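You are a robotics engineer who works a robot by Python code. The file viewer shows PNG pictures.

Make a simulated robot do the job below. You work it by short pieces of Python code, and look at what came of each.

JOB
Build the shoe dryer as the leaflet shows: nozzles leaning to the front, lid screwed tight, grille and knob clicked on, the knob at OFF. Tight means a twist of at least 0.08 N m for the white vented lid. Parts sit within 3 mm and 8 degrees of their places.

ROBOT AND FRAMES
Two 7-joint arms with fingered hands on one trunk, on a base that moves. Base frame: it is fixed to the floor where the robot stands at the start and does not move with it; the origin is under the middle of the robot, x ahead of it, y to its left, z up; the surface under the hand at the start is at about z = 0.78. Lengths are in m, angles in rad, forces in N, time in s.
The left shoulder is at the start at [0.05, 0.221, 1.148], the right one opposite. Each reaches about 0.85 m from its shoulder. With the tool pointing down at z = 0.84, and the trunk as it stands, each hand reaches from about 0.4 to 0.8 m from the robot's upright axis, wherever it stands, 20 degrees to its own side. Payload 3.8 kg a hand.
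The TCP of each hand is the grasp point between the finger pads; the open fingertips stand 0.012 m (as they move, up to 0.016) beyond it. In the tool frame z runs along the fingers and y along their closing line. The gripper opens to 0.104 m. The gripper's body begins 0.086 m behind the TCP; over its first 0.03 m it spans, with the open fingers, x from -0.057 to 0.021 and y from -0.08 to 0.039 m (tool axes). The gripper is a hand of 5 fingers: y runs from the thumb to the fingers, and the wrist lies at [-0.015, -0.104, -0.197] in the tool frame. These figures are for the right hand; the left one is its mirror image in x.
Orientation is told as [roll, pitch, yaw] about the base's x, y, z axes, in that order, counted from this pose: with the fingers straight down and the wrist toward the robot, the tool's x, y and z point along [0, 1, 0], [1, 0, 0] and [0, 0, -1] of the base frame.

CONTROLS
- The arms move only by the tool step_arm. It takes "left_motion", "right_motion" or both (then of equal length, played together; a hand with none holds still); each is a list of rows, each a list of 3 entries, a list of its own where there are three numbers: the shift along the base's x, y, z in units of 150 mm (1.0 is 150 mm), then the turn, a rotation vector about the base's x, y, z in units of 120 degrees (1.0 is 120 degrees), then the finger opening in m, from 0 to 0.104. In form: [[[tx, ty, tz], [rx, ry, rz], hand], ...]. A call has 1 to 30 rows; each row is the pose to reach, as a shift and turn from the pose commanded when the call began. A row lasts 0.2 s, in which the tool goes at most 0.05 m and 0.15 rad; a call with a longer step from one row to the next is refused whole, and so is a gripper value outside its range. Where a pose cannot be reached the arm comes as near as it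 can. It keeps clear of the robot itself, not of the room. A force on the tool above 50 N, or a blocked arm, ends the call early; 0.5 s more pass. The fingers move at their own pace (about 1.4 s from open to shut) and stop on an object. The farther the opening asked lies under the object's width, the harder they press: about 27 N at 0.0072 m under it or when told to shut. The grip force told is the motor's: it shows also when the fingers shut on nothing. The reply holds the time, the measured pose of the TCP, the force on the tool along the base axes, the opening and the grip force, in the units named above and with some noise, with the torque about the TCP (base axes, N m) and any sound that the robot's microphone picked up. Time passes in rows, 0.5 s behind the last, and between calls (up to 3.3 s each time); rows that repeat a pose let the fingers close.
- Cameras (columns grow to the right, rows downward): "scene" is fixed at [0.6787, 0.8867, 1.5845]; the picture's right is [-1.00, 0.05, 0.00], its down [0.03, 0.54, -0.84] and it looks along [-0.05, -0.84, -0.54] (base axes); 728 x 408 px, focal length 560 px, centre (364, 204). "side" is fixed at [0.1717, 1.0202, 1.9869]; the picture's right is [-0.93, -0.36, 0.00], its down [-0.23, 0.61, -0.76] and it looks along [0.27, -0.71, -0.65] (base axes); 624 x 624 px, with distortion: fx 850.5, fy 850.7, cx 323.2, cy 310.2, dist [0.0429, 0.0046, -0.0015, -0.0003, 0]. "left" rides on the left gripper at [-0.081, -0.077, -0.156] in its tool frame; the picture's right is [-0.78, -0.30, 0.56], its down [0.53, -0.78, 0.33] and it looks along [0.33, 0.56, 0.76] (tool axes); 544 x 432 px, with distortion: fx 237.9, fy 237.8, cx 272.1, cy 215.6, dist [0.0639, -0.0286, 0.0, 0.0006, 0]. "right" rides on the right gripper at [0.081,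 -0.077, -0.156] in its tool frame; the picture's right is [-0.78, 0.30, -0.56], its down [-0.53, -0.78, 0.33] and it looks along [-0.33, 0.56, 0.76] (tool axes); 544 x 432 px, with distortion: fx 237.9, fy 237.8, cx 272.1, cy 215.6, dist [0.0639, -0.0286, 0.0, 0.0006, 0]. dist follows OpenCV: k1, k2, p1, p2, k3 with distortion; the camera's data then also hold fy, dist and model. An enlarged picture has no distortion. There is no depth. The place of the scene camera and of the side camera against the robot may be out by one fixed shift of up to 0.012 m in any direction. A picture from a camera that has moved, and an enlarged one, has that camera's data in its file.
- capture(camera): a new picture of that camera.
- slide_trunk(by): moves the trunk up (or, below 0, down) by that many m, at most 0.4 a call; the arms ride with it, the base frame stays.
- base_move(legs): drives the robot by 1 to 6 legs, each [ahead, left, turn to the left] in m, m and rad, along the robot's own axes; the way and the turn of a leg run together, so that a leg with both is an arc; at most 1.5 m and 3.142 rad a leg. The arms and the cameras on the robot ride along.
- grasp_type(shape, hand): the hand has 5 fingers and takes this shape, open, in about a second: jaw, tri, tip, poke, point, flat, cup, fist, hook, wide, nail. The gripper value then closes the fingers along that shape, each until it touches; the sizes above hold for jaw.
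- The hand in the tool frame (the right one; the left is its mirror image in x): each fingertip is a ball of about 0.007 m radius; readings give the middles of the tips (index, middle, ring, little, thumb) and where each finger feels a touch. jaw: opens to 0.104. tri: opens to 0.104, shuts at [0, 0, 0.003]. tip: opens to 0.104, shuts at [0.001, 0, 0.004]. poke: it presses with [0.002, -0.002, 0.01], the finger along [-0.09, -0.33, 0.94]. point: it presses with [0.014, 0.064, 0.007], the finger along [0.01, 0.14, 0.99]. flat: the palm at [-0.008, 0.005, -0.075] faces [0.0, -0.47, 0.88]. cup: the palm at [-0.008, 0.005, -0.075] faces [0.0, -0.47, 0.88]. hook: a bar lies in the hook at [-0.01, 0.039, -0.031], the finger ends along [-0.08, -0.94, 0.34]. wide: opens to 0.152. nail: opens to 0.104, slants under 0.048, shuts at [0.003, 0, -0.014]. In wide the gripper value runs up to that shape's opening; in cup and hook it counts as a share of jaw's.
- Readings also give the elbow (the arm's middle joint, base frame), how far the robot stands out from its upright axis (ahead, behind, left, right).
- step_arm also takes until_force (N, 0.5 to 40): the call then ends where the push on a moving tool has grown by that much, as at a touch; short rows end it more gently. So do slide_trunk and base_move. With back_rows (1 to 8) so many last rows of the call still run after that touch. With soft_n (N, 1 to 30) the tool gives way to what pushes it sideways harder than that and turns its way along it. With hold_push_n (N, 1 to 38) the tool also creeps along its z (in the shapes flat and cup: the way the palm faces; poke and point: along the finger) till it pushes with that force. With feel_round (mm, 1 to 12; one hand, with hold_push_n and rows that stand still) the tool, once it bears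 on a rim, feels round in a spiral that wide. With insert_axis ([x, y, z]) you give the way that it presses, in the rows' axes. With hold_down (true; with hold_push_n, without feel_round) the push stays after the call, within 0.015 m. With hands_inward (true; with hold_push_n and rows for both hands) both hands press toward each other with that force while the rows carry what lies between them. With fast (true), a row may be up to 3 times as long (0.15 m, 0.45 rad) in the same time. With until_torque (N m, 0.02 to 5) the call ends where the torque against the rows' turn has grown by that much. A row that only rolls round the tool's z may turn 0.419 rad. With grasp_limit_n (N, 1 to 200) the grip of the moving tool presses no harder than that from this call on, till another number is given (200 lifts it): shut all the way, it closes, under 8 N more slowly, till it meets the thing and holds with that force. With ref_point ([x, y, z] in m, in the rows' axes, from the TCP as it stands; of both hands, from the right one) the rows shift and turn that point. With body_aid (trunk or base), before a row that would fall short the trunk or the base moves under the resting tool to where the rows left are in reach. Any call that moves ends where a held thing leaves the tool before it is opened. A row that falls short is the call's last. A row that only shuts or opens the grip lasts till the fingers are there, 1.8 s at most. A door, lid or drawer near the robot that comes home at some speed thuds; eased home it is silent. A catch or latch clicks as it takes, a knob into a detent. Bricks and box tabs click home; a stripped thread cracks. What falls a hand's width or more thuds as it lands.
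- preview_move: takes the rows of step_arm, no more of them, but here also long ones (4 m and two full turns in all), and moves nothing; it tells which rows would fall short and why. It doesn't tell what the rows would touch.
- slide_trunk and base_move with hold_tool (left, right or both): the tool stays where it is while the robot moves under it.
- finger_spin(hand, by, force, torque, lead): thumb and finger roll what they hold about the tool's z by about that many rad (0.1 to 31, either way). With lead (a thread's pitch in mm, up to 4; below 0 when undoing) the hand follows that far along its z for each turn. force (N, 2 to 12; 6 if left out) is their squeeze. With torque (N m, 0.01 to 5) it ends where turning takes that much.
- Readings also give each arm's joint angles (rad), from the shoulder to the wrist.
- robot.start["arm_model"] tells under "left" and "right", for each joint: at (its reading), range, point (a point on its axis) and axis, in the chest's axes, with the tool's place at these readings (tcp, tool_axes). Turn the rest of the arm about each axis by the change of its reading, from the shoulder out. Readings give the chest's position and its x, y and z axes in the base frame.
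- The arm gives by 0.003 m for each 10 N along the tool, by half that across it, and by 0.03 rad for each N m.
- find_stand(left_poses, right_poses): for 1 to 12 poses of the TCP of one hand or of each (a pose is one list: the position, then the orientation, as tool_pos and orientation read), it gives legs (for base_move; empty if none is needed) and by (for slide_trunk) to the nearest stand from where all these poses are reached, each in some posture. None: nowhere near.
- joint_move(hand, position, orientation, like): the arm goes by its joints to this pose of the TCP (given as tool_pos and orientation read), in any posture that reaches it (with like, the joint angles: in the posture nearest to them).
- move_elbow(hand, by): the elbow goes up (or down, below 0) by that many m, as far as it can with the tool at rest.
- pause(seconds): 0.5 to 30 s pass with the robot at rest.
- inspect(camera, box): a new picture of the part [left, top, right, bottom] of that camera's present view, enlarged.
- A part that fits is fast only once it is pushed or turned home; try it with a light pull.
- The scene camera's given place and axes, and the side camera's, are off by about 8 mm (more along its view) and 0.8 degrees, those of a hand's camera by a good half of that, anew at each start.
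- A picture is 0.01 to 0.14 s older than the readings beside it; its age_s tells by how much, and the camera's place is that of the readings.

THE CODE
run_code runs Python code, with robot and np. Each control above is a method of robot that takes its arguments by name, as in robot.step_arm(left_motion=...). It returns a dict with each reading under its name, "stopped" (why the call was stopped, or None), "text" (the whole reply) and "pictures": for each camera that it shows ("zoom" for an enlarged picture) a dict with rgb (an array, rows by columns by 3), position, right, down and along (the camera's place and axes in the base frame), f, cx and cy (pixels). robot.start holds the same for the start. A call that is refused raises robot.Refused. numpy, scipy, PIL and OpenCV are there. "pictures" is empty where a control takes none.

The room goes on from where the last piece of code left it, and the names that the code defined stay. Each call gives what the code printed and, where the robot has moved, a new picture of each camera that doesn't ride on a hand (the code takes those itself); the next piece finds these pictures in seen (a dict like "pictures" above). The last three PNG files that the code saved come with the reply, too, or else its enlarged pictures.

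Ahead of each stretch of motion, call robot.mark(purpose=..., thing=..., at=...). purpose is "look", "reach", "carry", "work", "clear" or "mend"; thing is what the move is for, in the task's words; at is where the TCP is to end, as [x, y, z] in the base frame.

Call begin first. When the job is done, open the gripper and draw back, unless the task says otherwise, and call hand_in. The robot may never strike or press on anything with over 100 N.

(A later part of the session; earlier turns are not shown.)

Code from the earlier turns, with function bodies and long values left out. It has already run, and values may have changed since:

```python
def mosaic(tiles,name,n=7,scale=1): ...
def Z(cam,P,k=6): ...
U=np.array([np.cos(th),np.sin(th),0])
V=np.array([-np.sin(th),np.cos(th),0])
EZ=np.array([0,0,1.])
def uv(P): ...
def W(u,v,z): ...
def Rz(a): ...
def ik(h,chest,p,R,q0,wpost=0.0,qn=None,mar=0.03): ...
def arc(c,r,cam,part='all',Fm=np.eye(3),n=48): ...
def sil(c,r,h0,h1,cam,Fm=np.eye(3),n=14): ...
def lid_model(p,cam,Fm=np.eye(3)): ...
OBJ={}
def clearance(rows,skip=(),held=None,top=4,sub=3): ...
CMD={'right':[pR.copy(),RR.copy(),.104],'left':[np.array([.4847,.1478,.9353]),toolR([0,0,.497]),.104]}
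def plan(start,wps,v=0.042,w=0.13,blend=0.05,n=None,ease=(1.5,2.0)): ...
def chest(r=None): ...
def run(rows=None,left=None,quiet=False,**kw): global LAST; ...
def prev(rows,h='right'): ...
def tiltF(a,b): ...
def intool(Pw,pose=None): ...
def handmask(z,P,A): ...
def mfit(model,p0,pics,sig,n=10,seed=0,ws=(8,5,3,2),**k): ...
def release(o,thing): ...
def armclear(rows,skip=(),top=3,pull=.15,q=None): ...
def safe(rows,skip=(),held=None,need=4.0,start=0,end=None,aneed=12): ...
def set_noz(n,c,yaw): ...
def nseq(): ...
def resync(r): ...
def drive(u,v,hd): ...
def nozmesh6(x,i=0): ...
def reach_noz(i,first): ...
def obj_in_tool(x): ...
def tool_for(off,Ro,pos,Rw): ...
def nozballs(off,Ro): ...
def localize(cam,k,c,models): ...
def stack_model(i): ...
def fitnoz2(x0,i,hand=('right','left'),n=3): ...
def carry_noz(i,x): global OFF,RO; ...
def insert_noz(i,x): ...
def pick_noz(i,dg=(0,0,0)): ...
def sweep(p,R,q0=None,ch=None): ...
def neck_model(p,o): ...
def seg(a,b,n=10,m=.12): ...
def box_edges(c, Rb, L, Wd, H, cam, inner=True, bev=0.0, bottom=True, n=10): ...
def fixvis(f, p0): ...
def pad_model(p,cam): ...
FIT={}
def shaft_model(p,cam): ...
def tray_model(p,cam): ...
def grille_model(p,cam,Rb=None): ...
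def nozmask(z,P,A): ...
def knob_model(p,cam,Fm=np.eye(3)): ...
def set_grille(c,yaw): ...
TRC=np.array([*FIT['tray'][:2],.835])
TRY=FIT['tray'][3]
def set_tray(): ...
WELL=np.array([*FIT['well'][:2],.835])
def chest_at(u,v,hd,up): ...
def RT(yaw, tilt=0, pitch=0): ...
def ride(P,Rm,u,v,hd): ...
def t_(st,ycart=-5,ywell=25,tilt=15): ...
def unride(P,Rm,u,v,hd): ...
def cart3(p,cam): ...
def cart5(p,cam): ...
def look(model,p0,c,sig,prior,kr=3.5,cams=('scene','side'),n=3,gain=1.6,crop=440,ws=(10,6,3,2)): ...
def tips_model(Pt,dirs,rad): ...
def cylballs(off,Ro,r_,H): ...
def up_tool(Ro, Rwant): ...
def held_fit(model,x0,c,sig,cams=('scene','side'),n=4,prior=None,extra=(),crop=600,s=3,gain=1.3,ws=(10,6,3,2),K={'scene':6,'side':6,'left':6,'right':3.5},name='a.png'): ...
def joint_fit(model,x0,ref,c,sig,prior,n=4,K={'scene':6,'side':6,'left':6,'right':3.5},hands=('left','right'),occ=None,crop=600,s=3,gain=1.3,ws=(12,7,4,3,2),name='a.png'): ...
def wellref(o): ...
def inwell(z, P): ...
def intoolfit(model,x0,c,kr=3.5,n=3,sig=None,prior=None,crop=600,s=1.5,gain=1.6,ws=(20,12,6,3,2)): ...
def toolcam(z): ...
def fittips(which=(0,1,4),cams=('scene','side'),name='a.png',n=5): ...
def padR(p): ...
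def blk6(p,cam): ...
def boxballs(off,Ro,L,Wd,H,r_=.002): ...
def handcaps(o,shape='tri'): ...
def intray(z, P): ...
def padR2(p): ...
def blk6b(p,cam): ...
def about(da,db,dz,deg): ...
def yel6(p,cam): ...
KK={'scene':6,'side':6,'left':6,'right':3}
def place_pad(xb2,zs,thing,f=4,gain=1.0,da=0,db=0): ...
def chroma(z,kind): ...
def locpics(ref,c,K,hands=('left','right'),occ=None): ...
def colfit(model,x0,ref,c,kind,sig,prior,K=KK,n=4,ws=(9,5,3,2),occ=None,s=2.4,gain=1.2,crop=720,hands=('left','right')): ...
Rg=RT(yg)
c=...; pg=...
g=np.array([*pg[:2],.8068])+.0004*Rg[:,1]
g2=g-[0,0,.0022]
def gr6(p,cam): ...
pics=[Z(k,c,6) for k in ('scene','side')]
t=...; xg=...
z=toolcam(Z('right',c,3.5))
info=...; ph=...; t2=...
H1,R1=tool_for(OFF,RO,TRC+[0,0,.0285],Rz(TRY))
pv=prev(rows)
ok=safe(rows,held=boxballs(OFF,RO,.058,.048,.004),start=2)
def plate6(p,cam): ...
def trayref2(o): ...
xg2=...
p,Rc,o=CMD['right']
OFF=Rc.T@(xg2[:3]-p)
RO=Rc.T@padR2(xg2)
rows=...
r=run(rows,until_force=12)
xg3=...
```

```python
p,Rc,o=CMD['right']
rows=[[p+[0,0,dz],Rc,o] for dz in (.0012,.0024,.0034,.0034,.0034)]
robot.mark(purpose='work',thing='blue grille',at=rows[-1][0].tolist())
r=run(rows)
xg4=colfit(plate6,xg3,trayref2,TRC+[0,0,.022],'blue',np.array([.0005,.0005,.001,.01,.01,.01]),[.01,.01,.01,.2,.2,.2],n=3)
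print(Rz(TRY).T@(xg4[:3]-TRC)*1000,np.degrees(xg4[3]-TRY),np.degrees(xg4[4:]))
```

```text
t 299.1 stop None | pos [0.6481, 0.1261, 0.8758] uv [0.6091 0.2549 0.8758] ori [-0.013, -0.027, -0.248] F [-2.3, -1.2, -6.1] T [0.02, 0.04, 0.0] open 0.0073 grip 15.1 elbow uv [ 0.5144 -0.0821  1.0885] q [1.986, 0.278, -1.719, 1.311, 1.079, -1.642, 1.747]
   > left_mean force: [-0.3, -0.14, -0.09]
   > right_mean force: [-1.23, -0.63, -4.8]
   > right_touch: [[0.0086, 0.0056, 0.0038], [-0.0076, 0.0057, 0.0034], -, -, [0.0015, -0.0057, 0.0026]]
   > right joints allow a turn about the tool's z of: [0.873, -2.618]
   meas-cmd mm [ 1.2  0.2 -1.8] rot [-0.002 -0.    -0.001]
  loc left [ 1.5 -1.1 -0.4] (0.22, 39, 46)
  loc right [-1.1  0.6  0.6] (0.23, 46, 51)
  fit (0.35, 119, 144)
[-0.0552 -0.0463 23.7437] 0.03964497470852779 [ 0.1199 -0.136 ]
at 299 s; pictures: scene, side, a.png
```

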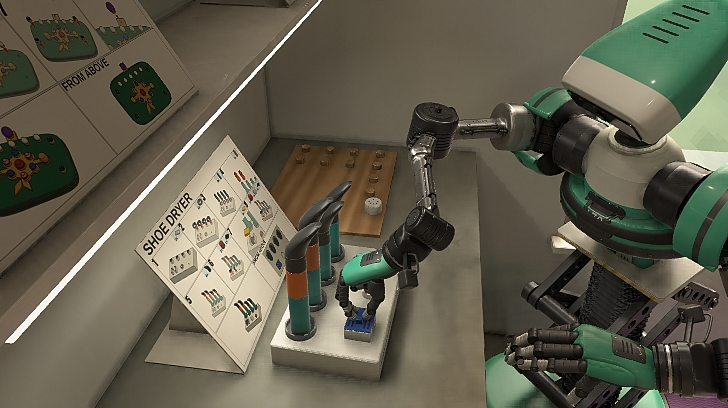

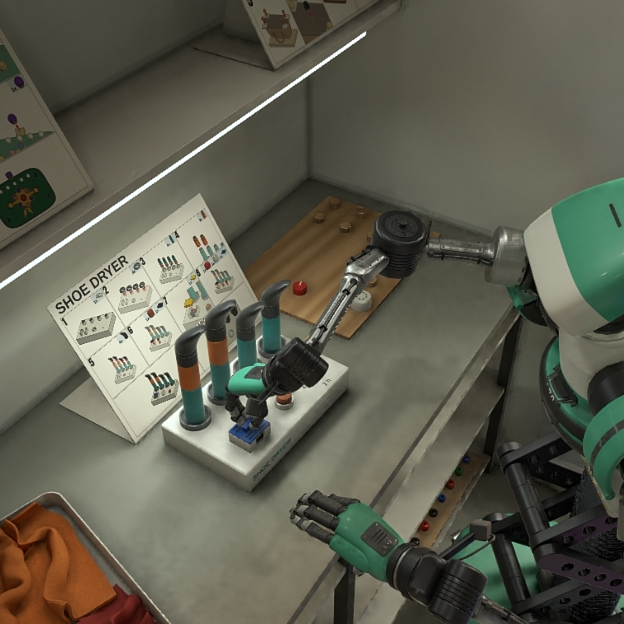

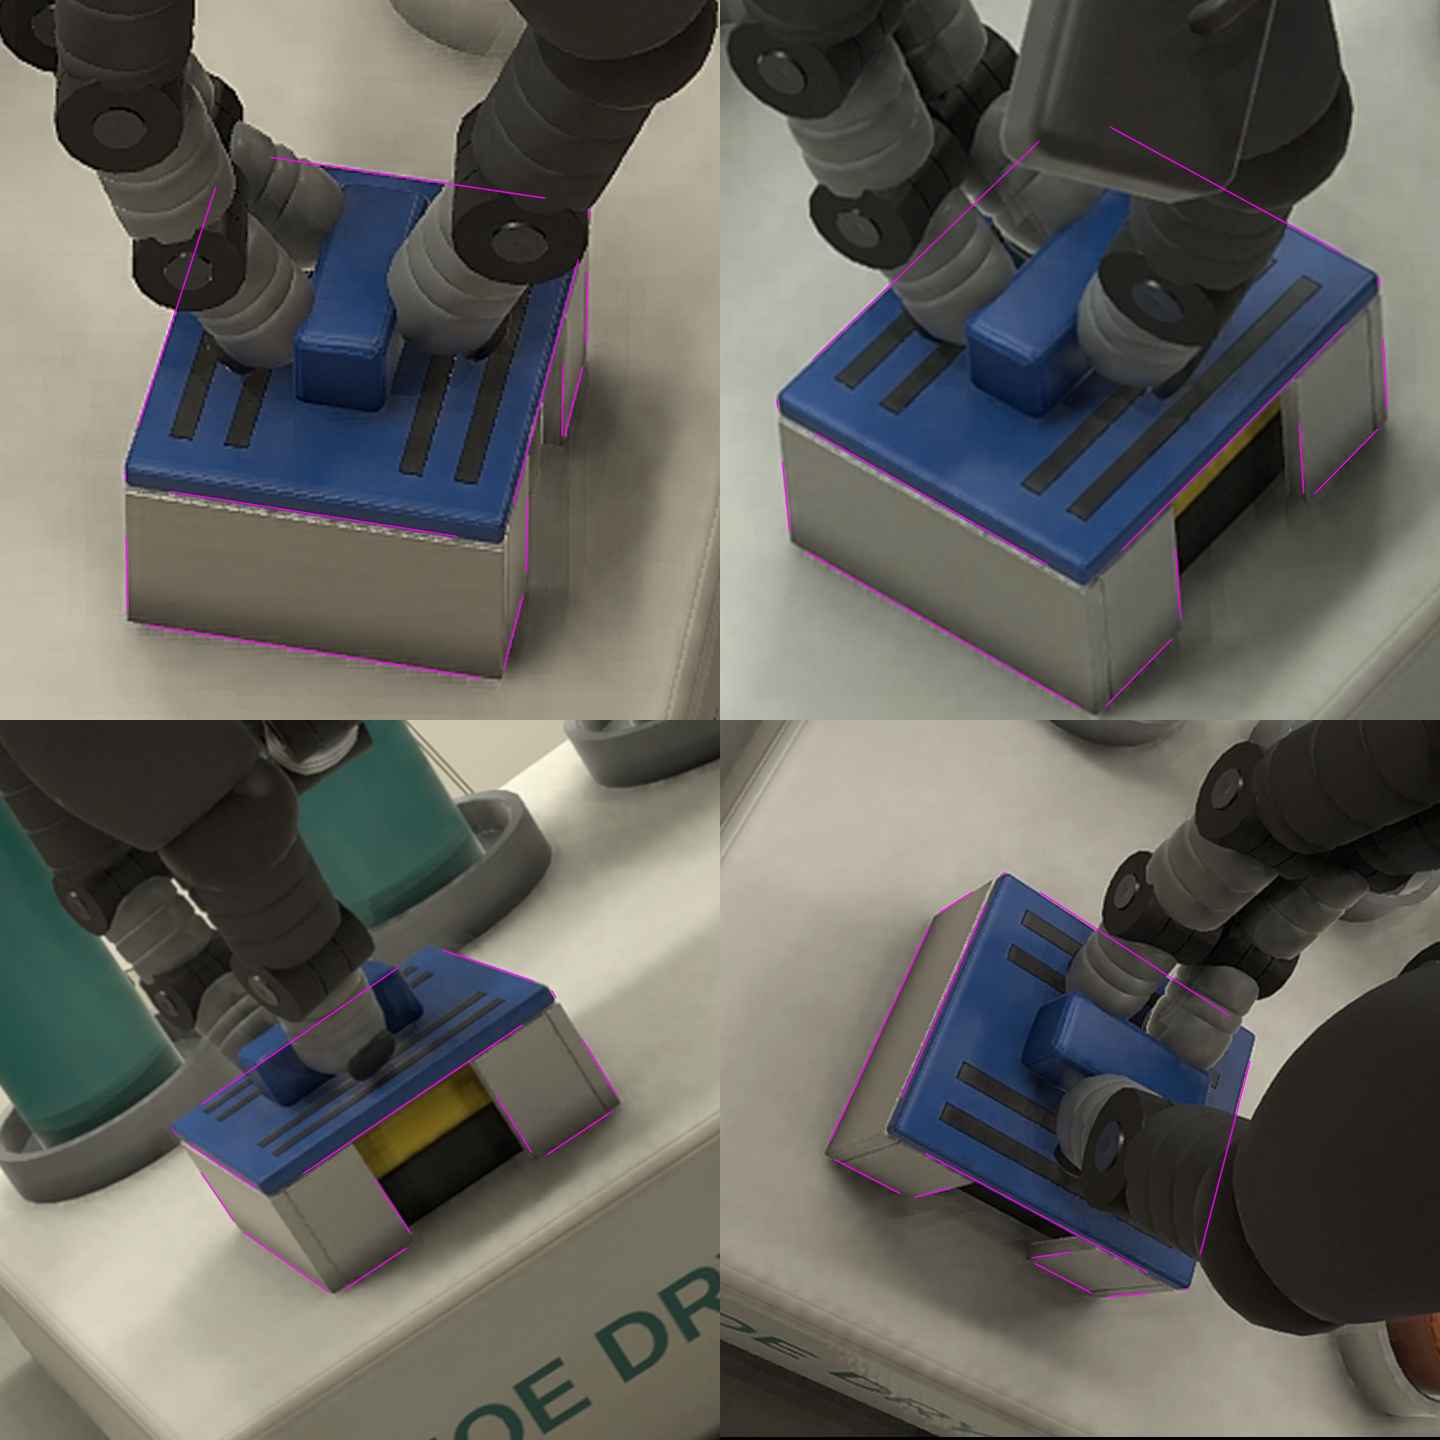

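```python
set_grille(TRC+[0,0,.0233],TRY)
Pl=WELL+[0,0,.021]
q=np.array([1.382,0.637,-0.977,1.892,0.592,-1.843,1.286])
for yw in (15,30,45,60,70,60,45,30,15,0,-15,-30,-45,-60,-75):
    q,e,pts=ik('right',chest(),Pl,RT(yw),q,mar=0)
    print(yw,[(n,float(d)) for n,d,_ in clearance([[Pl,RT(yw),.058]],skip=('cart','well','unit'),top=3)],'err %.4f'%e,np.round(q,2),np.round(uv(pts[3]),2),armclear([[Pl,RT(yw),.058]],q=q,pull=0)[0][:2])
```

```text
15 [('T3', 35.2), ('ring3', 37.0), ('T2', 38.8)] err 0.0000 [ 1.35  0.63 -0.99  1.86  0.59 -1.81  1.29] [ 0.54 -0.2   0.94] [('lid', 95, 0), ('table', 101, 0)]
30 [('N3', 32.8), ('grille', 33.9), ('tray', 34.3)] err 0.0000 [ 1.33  0.71 -0.96  1.9   0.69 -1.64  1.06] [ 0.54 -0.22  0.95] [('lid', 95, 0), ('N4', 100, 0)]
45 [('grille', 26.1), ('tray', 27.5), ('N3', 28.7)] err 0.0000 [ 1.31  0.78 -0.93  1.91  0.81 -1.48  0.81] [ 0.54 -0.24  0.95] [('N4', 87, 0), ('lid', 99, 0)]
60 [('grille', 22.2), ('tray', 23.6), ('yel', 27.2)] err 0.0000 [ 1.29  0.82 -0.89  1.88  0.97 -1.35  0.51] [ 0.54 -0.25  0.95] [('N4', 68, 0), ('N3', 88, 0)]
70 [('N4', 19.8), ('grille', 20.8), ('tray', 22.4)] err 0.0000 [ 1.28  0.83 -0.87  1.84  1.09 -1.29  0.29] [ 0.54 -0.26  0.95] [('N4', 52, 0), ('N3', 78, 0)]
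60 [('grille', 22.2), ('tray', 23.6), ('yel', 27.2)] err 0.0000 [ 1.27  0.81 -0.87  1.88  0.96 -1.36  0.5 ] [ 0.54 -0.25  0.95] [('N4', 68, 0), ('N3', 88, 0)]
45 [('grille', 26.1), ('tray', 27.5), ('N3', 28.7)] err 0.0000 [ 1.28  0.77 -0.89  1.91  0.8  -1.49  0.79] [ 0.54 -0.24  0.94] [('N4', 87, 0), ('lid', 95, 0)]
30 [('N3', 32.8), ('grille', 33.9), ('tray', 34.3)] err 0.0000 [ 1.34  0.72 -0.97  1.9   0.69 -1.64  1.07] [ 0.54 -0.22  0.95] [('lid', 96, 0), ('N4', 100, 0)]
15 [('T3', 35.2), ('ring3', 37.0), ('T2', 38.8)] err 0.0000 [ 1.36  0.63 -1.    1.86  0.6  -1.81  1.29] [ 0.54 -0.2   0.95] [('lid', 96, 0), ('table', 103, 0)]
0 [('T3', 28.4), ('ring3', 33.0), ('N3', 37.7)] err 0.0000 [ 1.4   0.55 -1.04  1.78  0.56 -1.97  1.51] [ 0.53 -0.17  0.95] [('lid', 103, 0), ('table', 106, 0)]
-15 [('T3', 28.8), ('ring3', 33.6), ('N3', 38.6)] err 0.0000 [ 1.62  0.53 -1.29  1.67  0.77 -2.01  1.86] [ 0.54 -0.15  1.  ] [('N4', 99, 0), ('N3', 118, 0)]
-30 [('T3', 36.2), ('ring3', 36.7), ('N3', 44.7)] err 0.0000 [ 1.82  0.47 -1.53  1.54  1.03 -2.01  2.16] [ 0.54 -0.13  1.04] [('N4', 94, 0), ('N3', 110, 0)]
-45 [('grille', 36.5), ('tray', 37.2), ('ring3', 38.8)] err 0.0000 [ 1.94  0.39 -1.69  1.39  1.26 -2.01  2.4 ] [ 0.53 -0.11  1.07] [('N4', 94, 0), ('N3', 102, 0)]
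-60 [('grille', 29.4), ('tray', 30.9), ('N1', 33.8)] err 0.0000 [ 2.01  0.3  -1.82  1.23  1.47 -2.01  2.59] [ 0.52 -0.09  1.09] [('N2', 96, 0), ('N3', 96, 0)]
-75 [('N1', 13.4), ('O1', 19.8), ('grille', 25.5)] err 0.0000 [ 2.05  0.21 -1.94  1.06  1.68 -2.01  2.75] [ 0.5  -0.07  1.1 ] [('N2', 77, 0), ('N1', 79, 0)]
at 299 s; pictures: none, as the robot has not moved
```

```python
p,Rc,o=CMD['right']; gl=np.array([*FIT['lid'][:2],.8085])
for yl in (0,15,30):
    Rl=RT(yl)
    rows=plan([p,Rc,.03],[(p+[0,0,.035],None,None),(W(.585,.12,.925),None,.045),(W(.59,-.06,.91),None,.064),(gl+[0,0,.075]+.02*V,Rl,.064),(gl+[0,0,.035],None,None)],blend=[.015,.06,.06,.03],ease=(2.5,3))
    print(yl,prev(rows+[[gl,Rl,.064]])); print(safe(rows+[[gl,Rl,.064]],start=1))
```

```text
0 every row is in reach
n 17 hand [('board', 7.5, 15), ('lid', 8.2, 15), ('table', 17.0, 15), ('ghandle', 27.6, 0)] 
  arm0 ([('wall', 43, 15), ('N4', 116, 0), ('N3', 126, 0)], 'ikerr 0.0000 dmax 0.528', array([ 1.94,  1.99, -1.8 ,  2.37,  0.84, -1.23,  1.21]), array([ 0.37 , -0.498,  1.03 ]), 90) 
  armP ([('wall', 47, 15), ('N4', 114, 0), ('N3', 124, 0)], 'ikerr 0.0000 dmax 0.528', array([ 1.37,  1.99, -1.34,  2.37,  0.9 , -1.07,  1.36]), array([ 0.379, -0.49 ,  1.095]), 103)
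True
15 every row is in reach
n 17 hand [('board', 7.5, 15), ('lid', 8.2, 15), ('table', 17.0, 15), ('ghandle', 27.6, 0)] 
  arm0 ([('wall', 36, 16), ('N4', 116, 0), ('N3', 126, 0)], 'ikerr 0.0000 dmax 0.528', array([ 2.  ,  2.07, -1.84,  2.34,  0.96, -1.07,  0.85]), array([ 0.349, -0.505,  1.02 ]), 88) 
  armP ([('wall', 40, 14), ('N4', 114, 0), ('N3', 124, 0)], 'ikerr 0.0000 dmax 0.528', array([ 1.44,  2.06, -1.42,  2.34,  1.01, -0.87,  1.01]), array([ 0.359, -0.498,  1.093]), 103)
True
30 every row is in reach
n 17 hand [('board', 7.5, 15), ('lid', 8.2, 15), ('table', 17.0, 15), ('ghandle', 28.5, 0)] 
  arm0 ([('wall', 34, 16), ('N4', 116, 0), ('N3', 126, 0)], 'ikerr 0.0000 dmax 0.528', array([ 1.99,  2.1 , -1.82,  2.28,  1.17, -0.94,  0.45]), array([ 0.339, -0.507,  1.02 ]), 88) 
  armP ([('wall', 37, 14), ('N4', 114, 0), ('N3', 124, 0)], 'ikerr 0.0000 dmax 0.528', array([ 1.48,  2.09, -1.46,  2.28,  1.23, -0.72,  0.56]), array([ 0.35 , -0.502,  1.091]), 103)
True
at 299 s; pictures: scene, side
```

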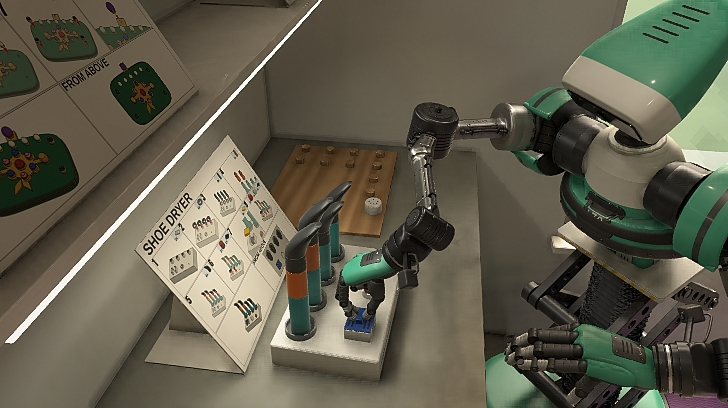

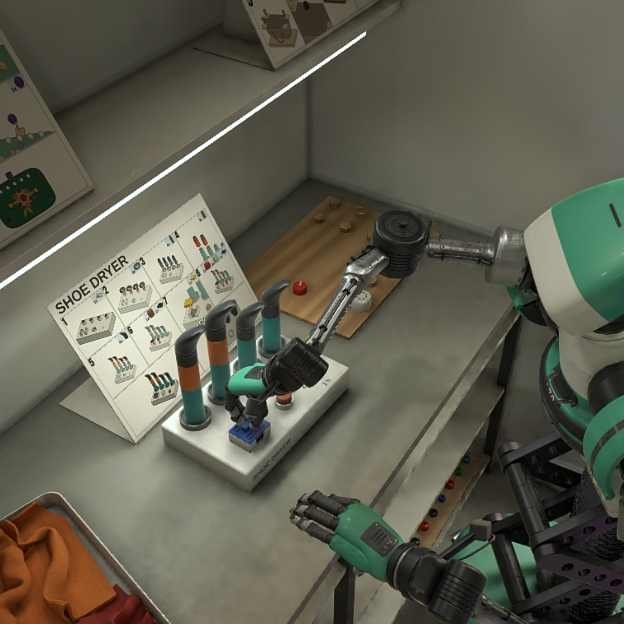

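```python
Rl=RT(15)
rows=plan([p,Rc,.03],[(p+[0,0,.035],None,None),(W(.585,.12,.925),None,.045),(W(.59,-.06,.91),None,.064),(gl+[0,0,.075]+.02*V,Rl,.064),(gl+[0,0,.035],None,None)],blend=[.015,.06,.06,.03],ease=(2.5,3))
r=release(.03,'blue grille')
robot.mark(purpose='reach',thing='white vented lid',at=gl.tolist()); r=run(rows)
def lid3(p,cam): return lid_model([*p[:3],*FIT['lid'][3:7]],cam)
def lid5(p,cam): return lid_model([*p[:3],*FIT['lid'][3:7]],cam,tiltF(*p[3:5]))
if r['stopped'] is None:
    c=FIT['lid'][:3]+[0,0,.016]
    pics=[Z(k,c,6) for k in ('scene','side')]
    pl,info,t=mfit(lid3,FIT['lid'][:3],pics,np.array([.001,.001,0]),n=3,ws=(6,4,3,2),prior=[.005,.005,.0002],mask=lambda z,P,A:handmask(z,P,A)&nozmask(z,P,A),crop=600,s=2,gain=1.2)
    print('fixed shift',(pl[:3]-FIT['lid'][:3])*1000,info)
    z=toolcam(Z('right',c,3.5))
    ph,info,t2=mfit(lid3,pl,[z],np.array([.001,.001,.001]),n=4,ws=(12,6,3,2),mask=handmask,crop=600,s=1.5,gain=1.2)
    print('hand cam, cmd frame - fixed',(ph[:3]-pl[:3])*1000,info); mosaic(t+t2,'a.png',3)
    dh=fittips(name='b.png')
```

```text
t 301.6 stop None | pos [0.6464, 0.1274, 0.8766] uv [0.6071 0.2558 0.8766] ori [-0.011, -0.027, -0.25] F [0.7, -0.5, 0.4] T [-0.02, -0.01, -0.03] open 0.0289 grip 0.1 elbow uv [ 0.5144 -0.0821  1.0885] q [1.986, 0.278, -1.719, 1.311, 1.077, -1.642, 1.751]
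   > left_mean force: [0.15, 0.0, 0.12]
   > right_mean force: [0.18, -0.28, -1.05]
   > right joints allow a turn about the tool's z of: [0.873, -2.618]
   meas-cmd mm [-0.5  1.5 -1. ] rot [-0.    -0.001 -0.003]
t 305.2 stop None | pos [0.5991, -0.334, 0.8424] uv [ 0.6544 -0.2056  0.8424] ori [0.0, -0.002, 0.05] F [0.8, 0.4, 0.2] T [-0.03, 0.01, -0.01] open 0.0636 grip 0.0 elbow uv [ 0.3543 -0.5016  1.0147] q [2.094, 2.066, -1.803, 2.344, 1.031, -1.18, 0.798]
   > right joints allow a turn about the tool's z of: [1.396, -3.665]
   meas-cmd mm [ 2.1  1.2 -1.1] rot [ 0.    -0.002 -0.008]
fixed shift [-0.0636  0.0075  0.0074] (0.27, 180, 210)
hand cam, cmd frame - fixed [-1.6359 -2.502  -0.6597] (0.47, 90, 101)
hand true - cmd mm [ 3.4452  1.3678 -1.4268  0.0726] (0.34, 90, 112)
at 305 s; pictures: scene, side, a.png, b.png
```

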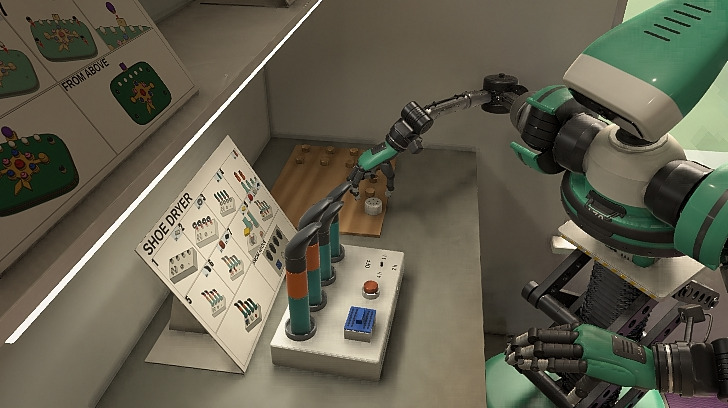

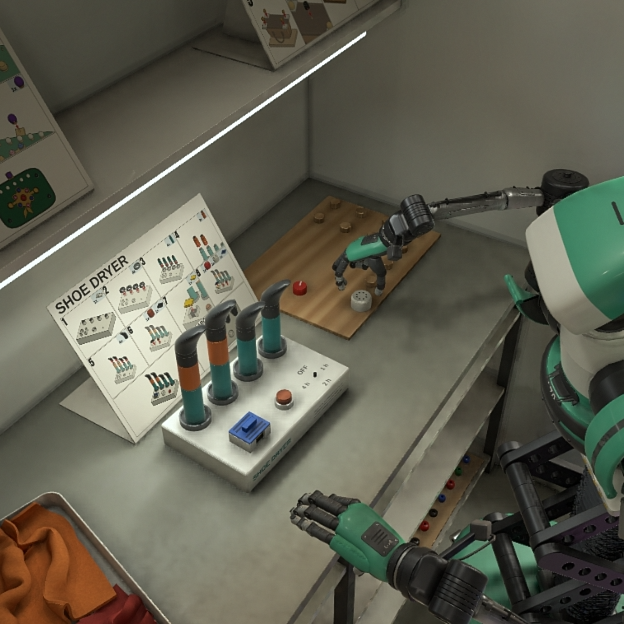

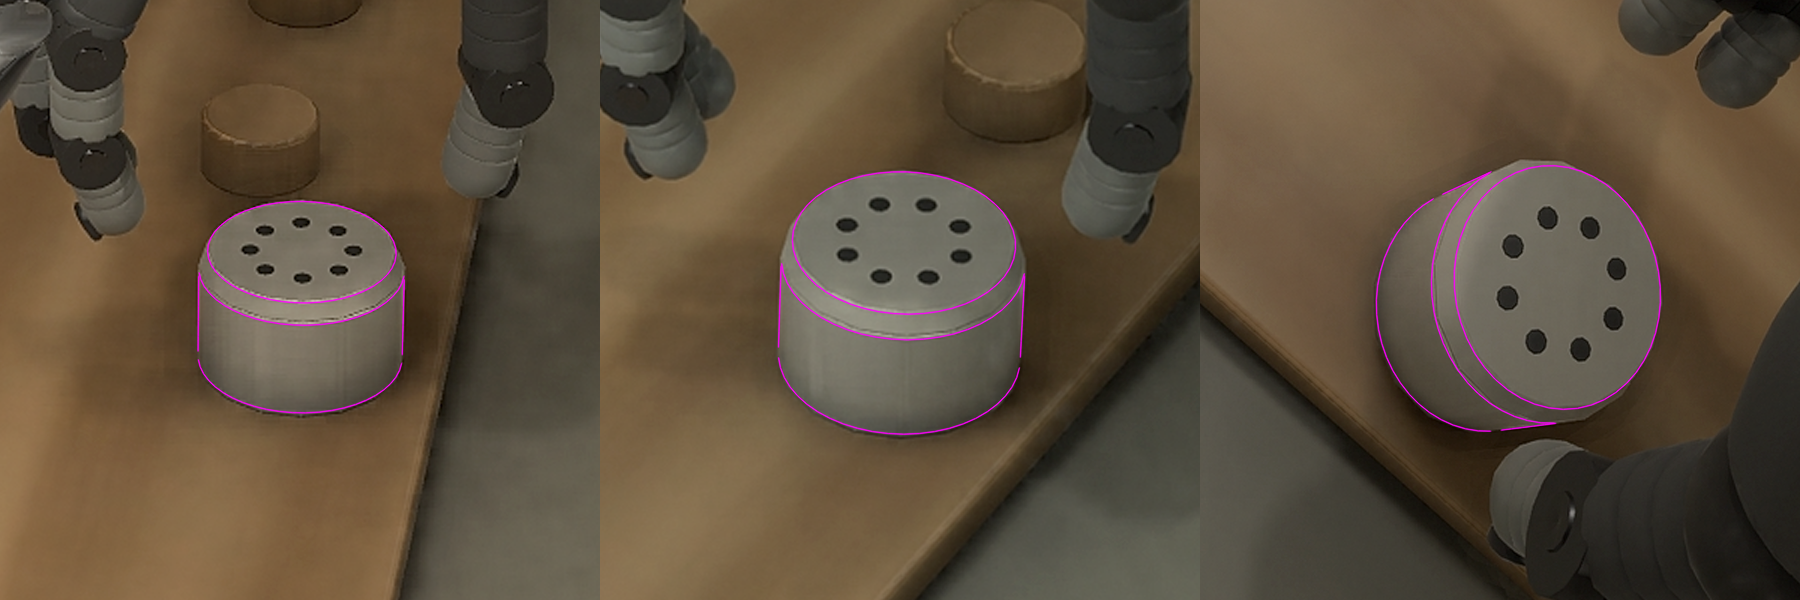

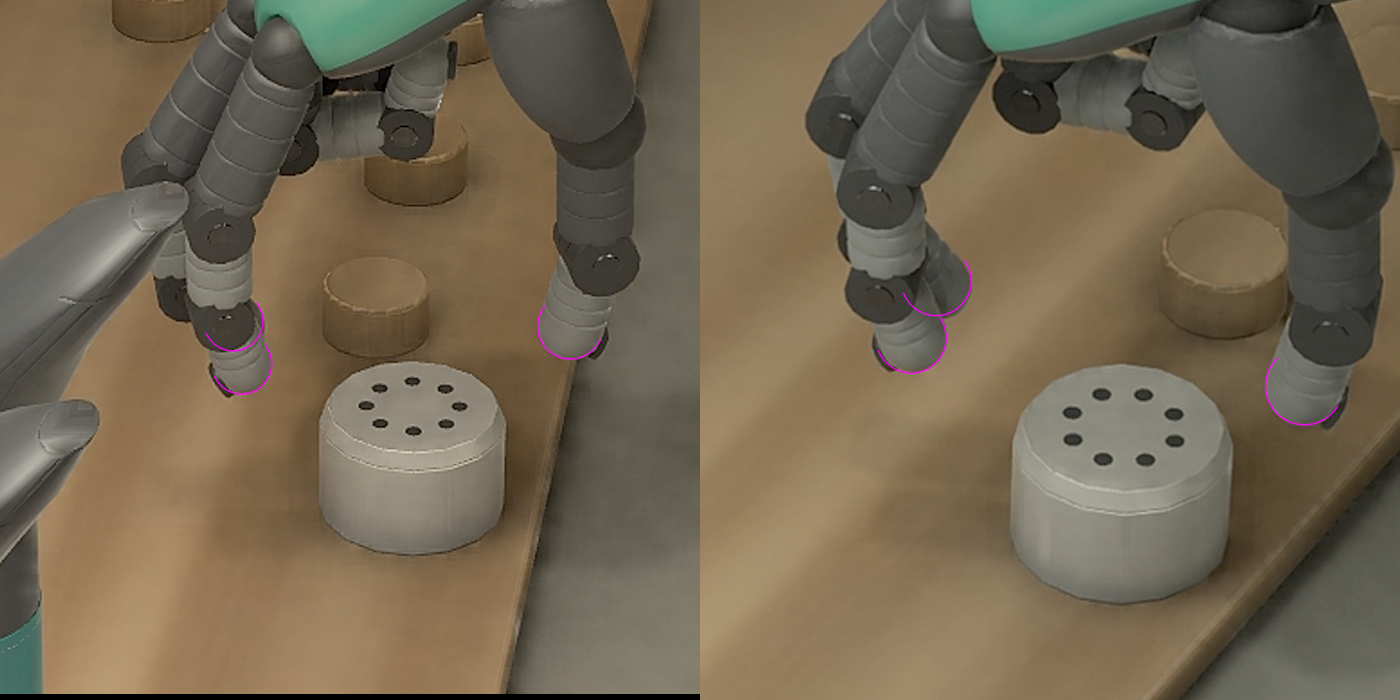

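```python
CMD['right'][0]=CMD['right'][0]+np.array([.0027,.0016,-.0008])
g=np.array([*pl[:2],.8085])-.0004*Rl[:,1]
rows=plan(CMD['right'],[(g+[0,0,.02],Rl,None),(g,None,.060)],v=.012,blend=.006,ease=(1,2))
robot.mark(purpose='reach',thing='white vented lid',at=g.tolist())
r=run(rows+[[g,Rl,.028]],grasp_limit_n=12); print(r['right_fingertips'])
pics=[Z(k,c,6) for k in ('scene','side')]
xl,info,t=mfit(lid5,[*pl,0,0],pics,np.array([.001,.001,.0005,.02,.02]),n=4,ws=(8,5,3,2),prior=[.005,.005,.001,.1,.1],mask=lambda z,P,A:handmask(z,P,A)&nozmask(z,P,A),crop=600,s=2,gain=1.2)
print((xl[:3]-pl)*1000,xl[3:],info)
z=toolcam(Z('right',c,3.2))
ph,info,t2=mfit(lid5,xl,[z],np.array([.001,.001,.001,.01,.01]),n=4,ws=(12,6,3,2),prior=[.005]*3+[.02,.02],mask=handmask,crop=600,s=1.5,gain=1.2)
print('lid in tool',intool(ph[:3])*1000,ph[3:],info); mosaic(t+t2,'a.png',3)
```

```text
t 307.8 stop None | pos [0.5961, -0.3355, 0.8079] uv [ 0.6517 -0.2076  0.8079] ori [0.0, -0.004, 0.05] F [-0.2, -0.5, 0.0] T [-0.01, 0.01, 0.0] open 0.0374 grip 12.2 elbow uv [ 0.3455 -0.5067  1.0139] q [2.054, 2.084, -1.88, 2.349, 0.946, -1.094, 0.838]
   > right_touch: [[0.0079, 0.0201, 0.0039], [-0.0077, 0.021, 0.004], -, -, [0.0, -0.0224, 0.0034]]
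   > right joints allow a turn about the tool's z of: [2.094, -3.665]
   meas-cmd mm [-0.5 -0.3 -0.6] rot [ 0.    -0.004 -0.008]
[[0.0095, 0.0246, 0.0042], [-0.0087, 0.0249, 0.0041], [-0.0247, -0.0062, -0.0598], [-0.0355, -0.0081, -0.0656], [-0.0004, -0.0269, 0.0032]]
[-1.3892  0.0756  0.5951] [0.0008 0.0089] (0.37, 164, 198)
lid in tool [-0.5255 -0.3142 17.3996] [0.0032 0.0236] (0.35, 72, 79)
at 308 s; pictures: scene, side, a.png
```

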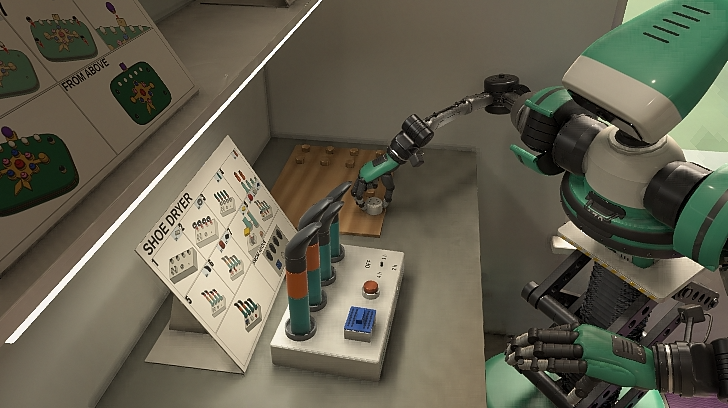

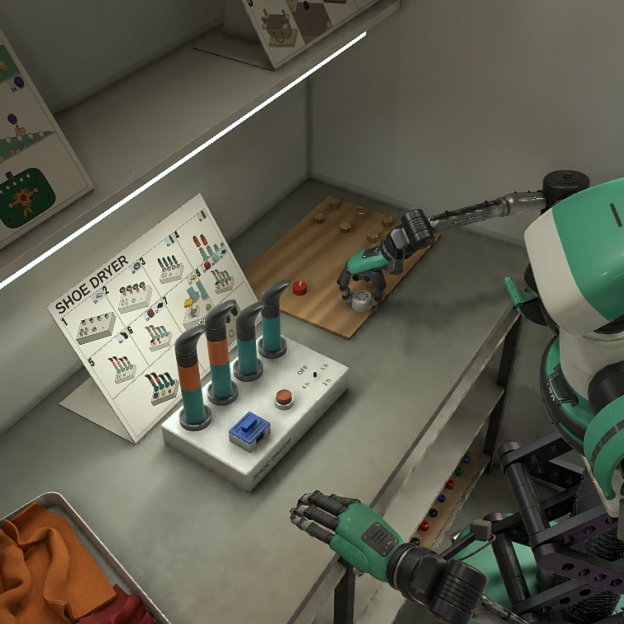

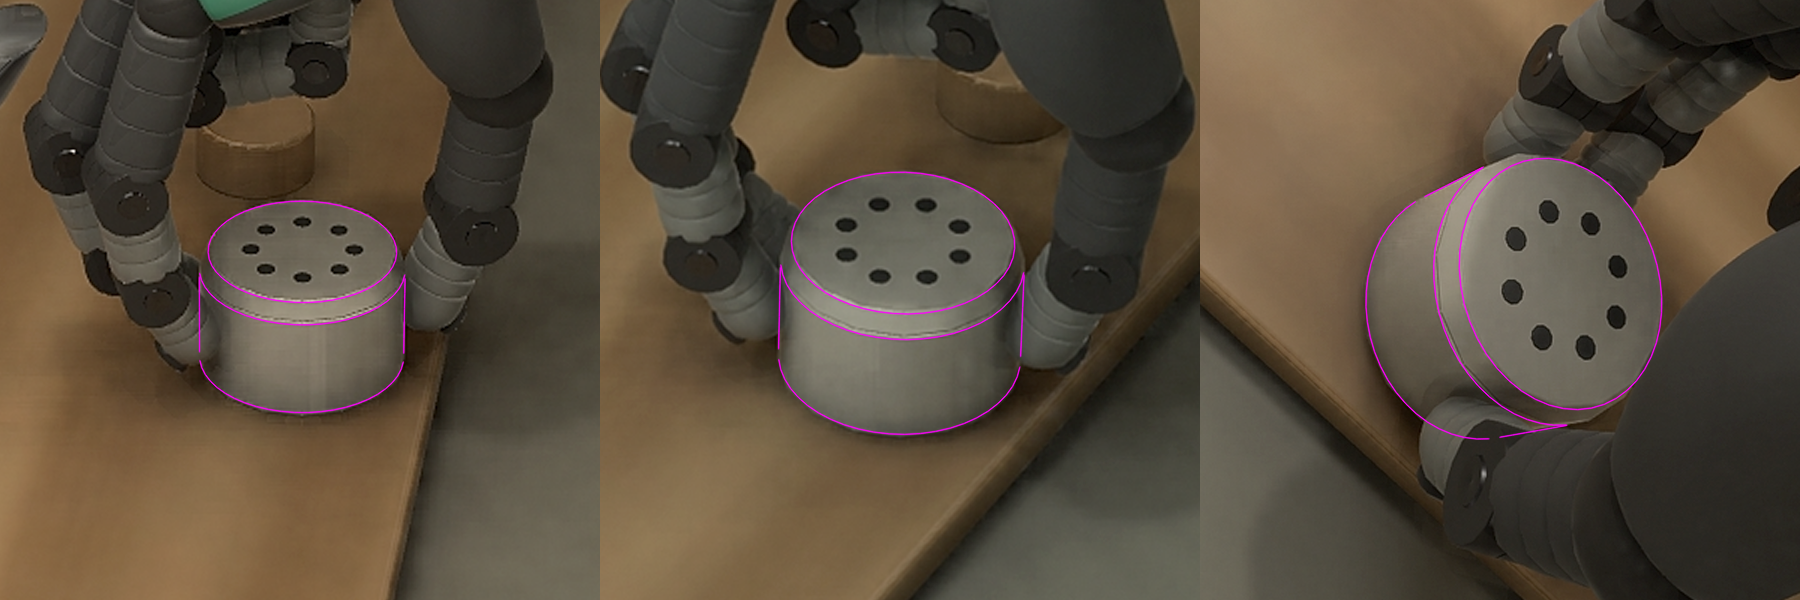

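```python
p,Rc,o=CMD['right']
OFF=Rc.T@(xl[:3]-p); RO=Rc.T@tiltF(*xl[3:5]); print(OFF*1000)
OBJ.pop('lid',None)
R1=up_tool(RO,RT(55)); H1=WELL+[0,0,.0275]-R1@OFF
rows=plan(CMD['right'],[(p+[0,0,.075],None,None),(W(.585,-.04,.905),up_tool(RO,RT(40)),None),(H1+[0,0,.022]-.012*U,R1,None),(H1+[0,0,.007],None,None),(H1,None,None)],blend=[.03,.07,.025,.004],ease=(3,5),v=.035)
pv=prev(rows); print(pv); ok=safe(rows,held=cylballs(OFF,RO,.022,.027),start=2); print(ok)
def wellref2(o):
    c=FIT['well'][:3]; ro,ri,H=FIT['well'][3:6]
    return [arc(c,ro,o,'near'),arc(c+H*EZ,ro,o,(-1.2,1.2)),arc(c+H*EZ,ri,o,(-1.0,1.0)),*sil(c,ro+.0003,.001,H-.001,o,n=5)]
if ok and pv.startswith('every'):
    robot.mark(purpose='carry',thing='white vented lid',at=(H1-[0,0,.025]).tolist()); r=run(rows); print(r['right_fingertips'])
    xl2=joint_fit(lid5,[*(WELL+[0,0,.0275]),0,0],wellref2,WELL+[0,0,.028],np.array([.0015,.0015,.0015,.01,.01]),[.01,.01,.01,.1,.1],n=6,s=2.4,gain=1.2,crop=720,K=KK)
    print((xl2[:3]-WELL)*1000,xl2[3:])
```

```text
[ 0.1555 -0.9825 17.0069]
every row is in reach
n 18 hand [('cart', 6.4, 15), ('well', 15.2, 15), ('N3', 20.3, 12), ('N4', 21.5, 10)] 
  arm0 ([('wall', 37, 0), ('N4', 85, 17), ('N3', 101, 17)], 'ikerr 0.0000 dmax 0.412', array([ 2.03,  0.94, -1.72,  1.89,  1.22, -1.05,  0.81]), array([ 0.55 , -0.268,  1.082]), 95) 
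  armP ([('wall', 36, 1), ('N4', 81, 17), ('N3', 101, 17)], 'ikerr 0.0000 dmax 0.412', array([ 1.54,  0.89, -1.15,  1.89,  1.05, -1.29,  0.69]), array([ 0.549, -0.26 ,  1.002]), 75)
True
t 311.7 stop None | pos [0.6229, 0.0306, 0.8793] uv [0.6038 0.1563 0.8793] ori [0.003, -0.01, 0.752] F [0.1, 0.7, -0.5] T [0.01, -0.06, 0.0] open 0.0373 grip 12.3 elbow uv [ 0.5493 -0.2704  1.0828] q [2.04, 0.942, -1.719, 1.908, 1.225, -1.058, 0.822]
   > right_touch: [[0.0084, 0.0197, 0.0045], [-0.0076, 0.0215, 0.0047], -, -, [0.0006, -0.0222, 0.0024]]
   > right joints allow a turn about the tool's z of: [2.793, -2.618]
   meas-cmd mm [-0.9 -0.1 -0.2] rot [ 0.004  0.002 -0.004]
[[0.0095, 0.0246, 0.0042], [-0.0087, 0.0249, 0.0041], [-0.0251, -0.0049, -0.0649], [-0.0371, -0.0064, -0.0696], [-0.0004, -0.0269, 0.0032]]
  cam shifts [ 0.8 -0.6  0.7  0.5  0.6 -0.7] (0.45, 321, 426)
[-1.6588  0.1429 27.2288] [0.0034 0.0238]
at 312 s; pictures: scene, side, a.png
```

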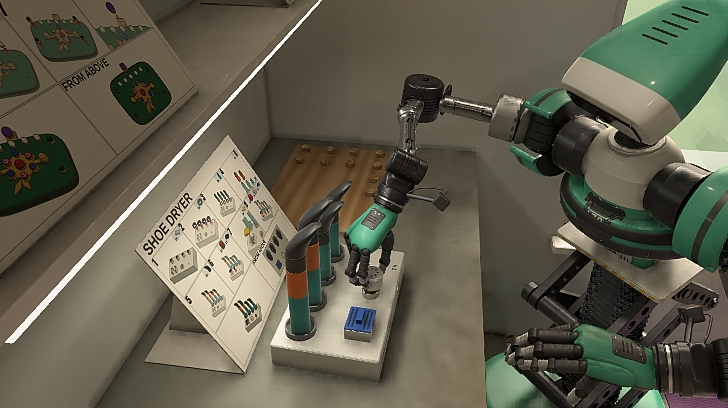

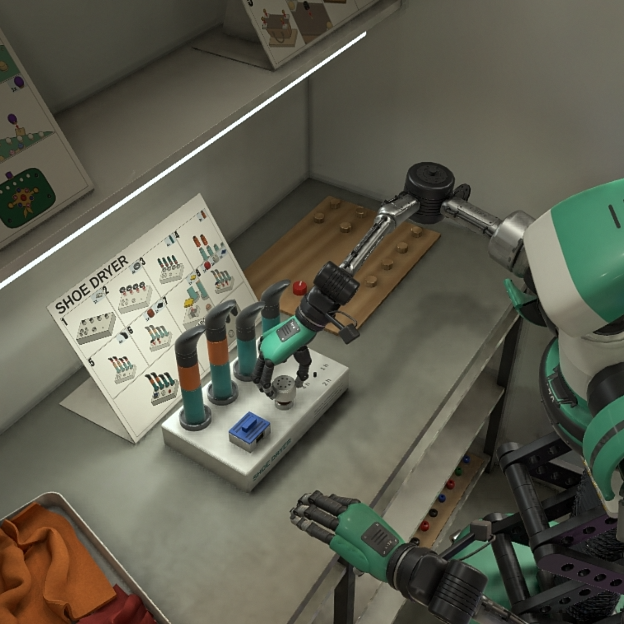

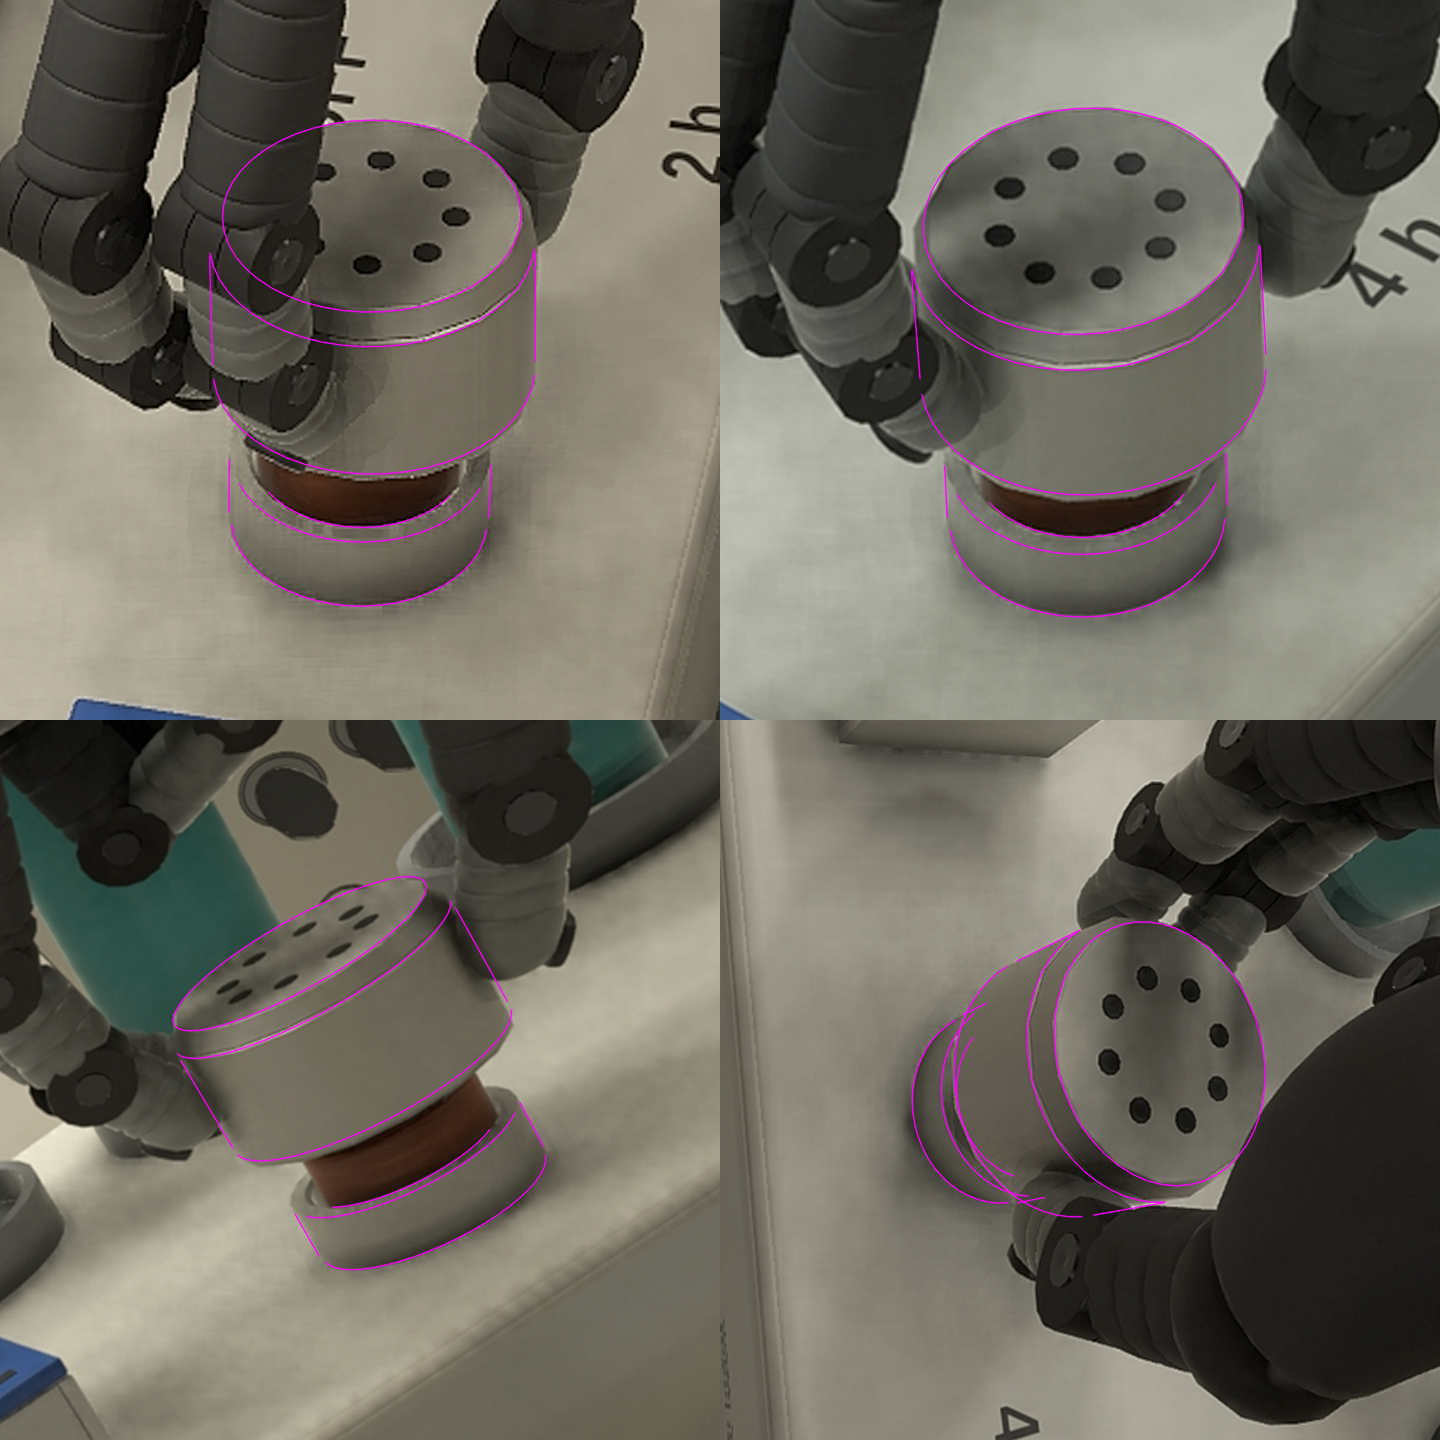

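```python
p,Rc,o=CMD['right']; OFF=Rc.T@(xl2[:3]-p); RO=Rc.T@tiltF(*(xl2[3:5]*.85)); R1=up_tool(RO,Rc)
rows=[[WELL+[0,0,dz]-R1@OFF,R1,o] for dz in (.025,.021,.017,.0145)]
r=run(rows,until_force=4)
def wellref3(o):
    c=FIT['well'][:3]; ro,ri,H=FIT['well'][3:6]
    return [arc(c,ro,o,'near'),*sil(c,ro+.0003,.0005,.005,o,n=4)]+trayref2(o)[2:]
xl3=joint_fit(lid5,[*(WELL+[0,0,.0145]),0,0],wellref3,WELL+[0,0,.022],np.array([.0007,.0007,.0007,.01,.01]),[.01,.01,.01,.1,.1],n=6,s=2.4,gain=1.2,crop=720,K=KK,hands=('left',),ws=(8,5,3,2))
print((xl3[:3]-WELL)*1000,xl3[3:])
```

```text
t 312.8 stop None | pos [0.6246, 0.0316, 0.8669] uv [0.6052 0.1576 0.8669] ori [-0.012, -0.026, 0.753] F [-0.3, 0.6, 0.5] T [0.03, -0.03, -0.01] open 0.0365 grip 11.7 elbow uv [ 0.5506 -0.2671  1.0821] q [2.054, 0.939, -1.77, 1.916, 1.182, -1.023, 0.853]
   > right_touch: [[0.0078, 0.0202, 0.0044], [-0.0067, 0.0196, 0.004], -, -, [0.0008, -0.0224, 0.003]]
   > right joints allow a turn about the tool's z of: [2.793, -3.142]
   meas-cmd mm [-0.5  1.   0.1] rot [ 0.007  0.    -0.003]
  cam shifts [ 1.3 -1.   0.2] (0.41, 205, 255)
[ 1.2987  0.9336 14.871 ] [ 0.0007 -0.0228]
at 313 s; pictures: scene, side, a.png
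```

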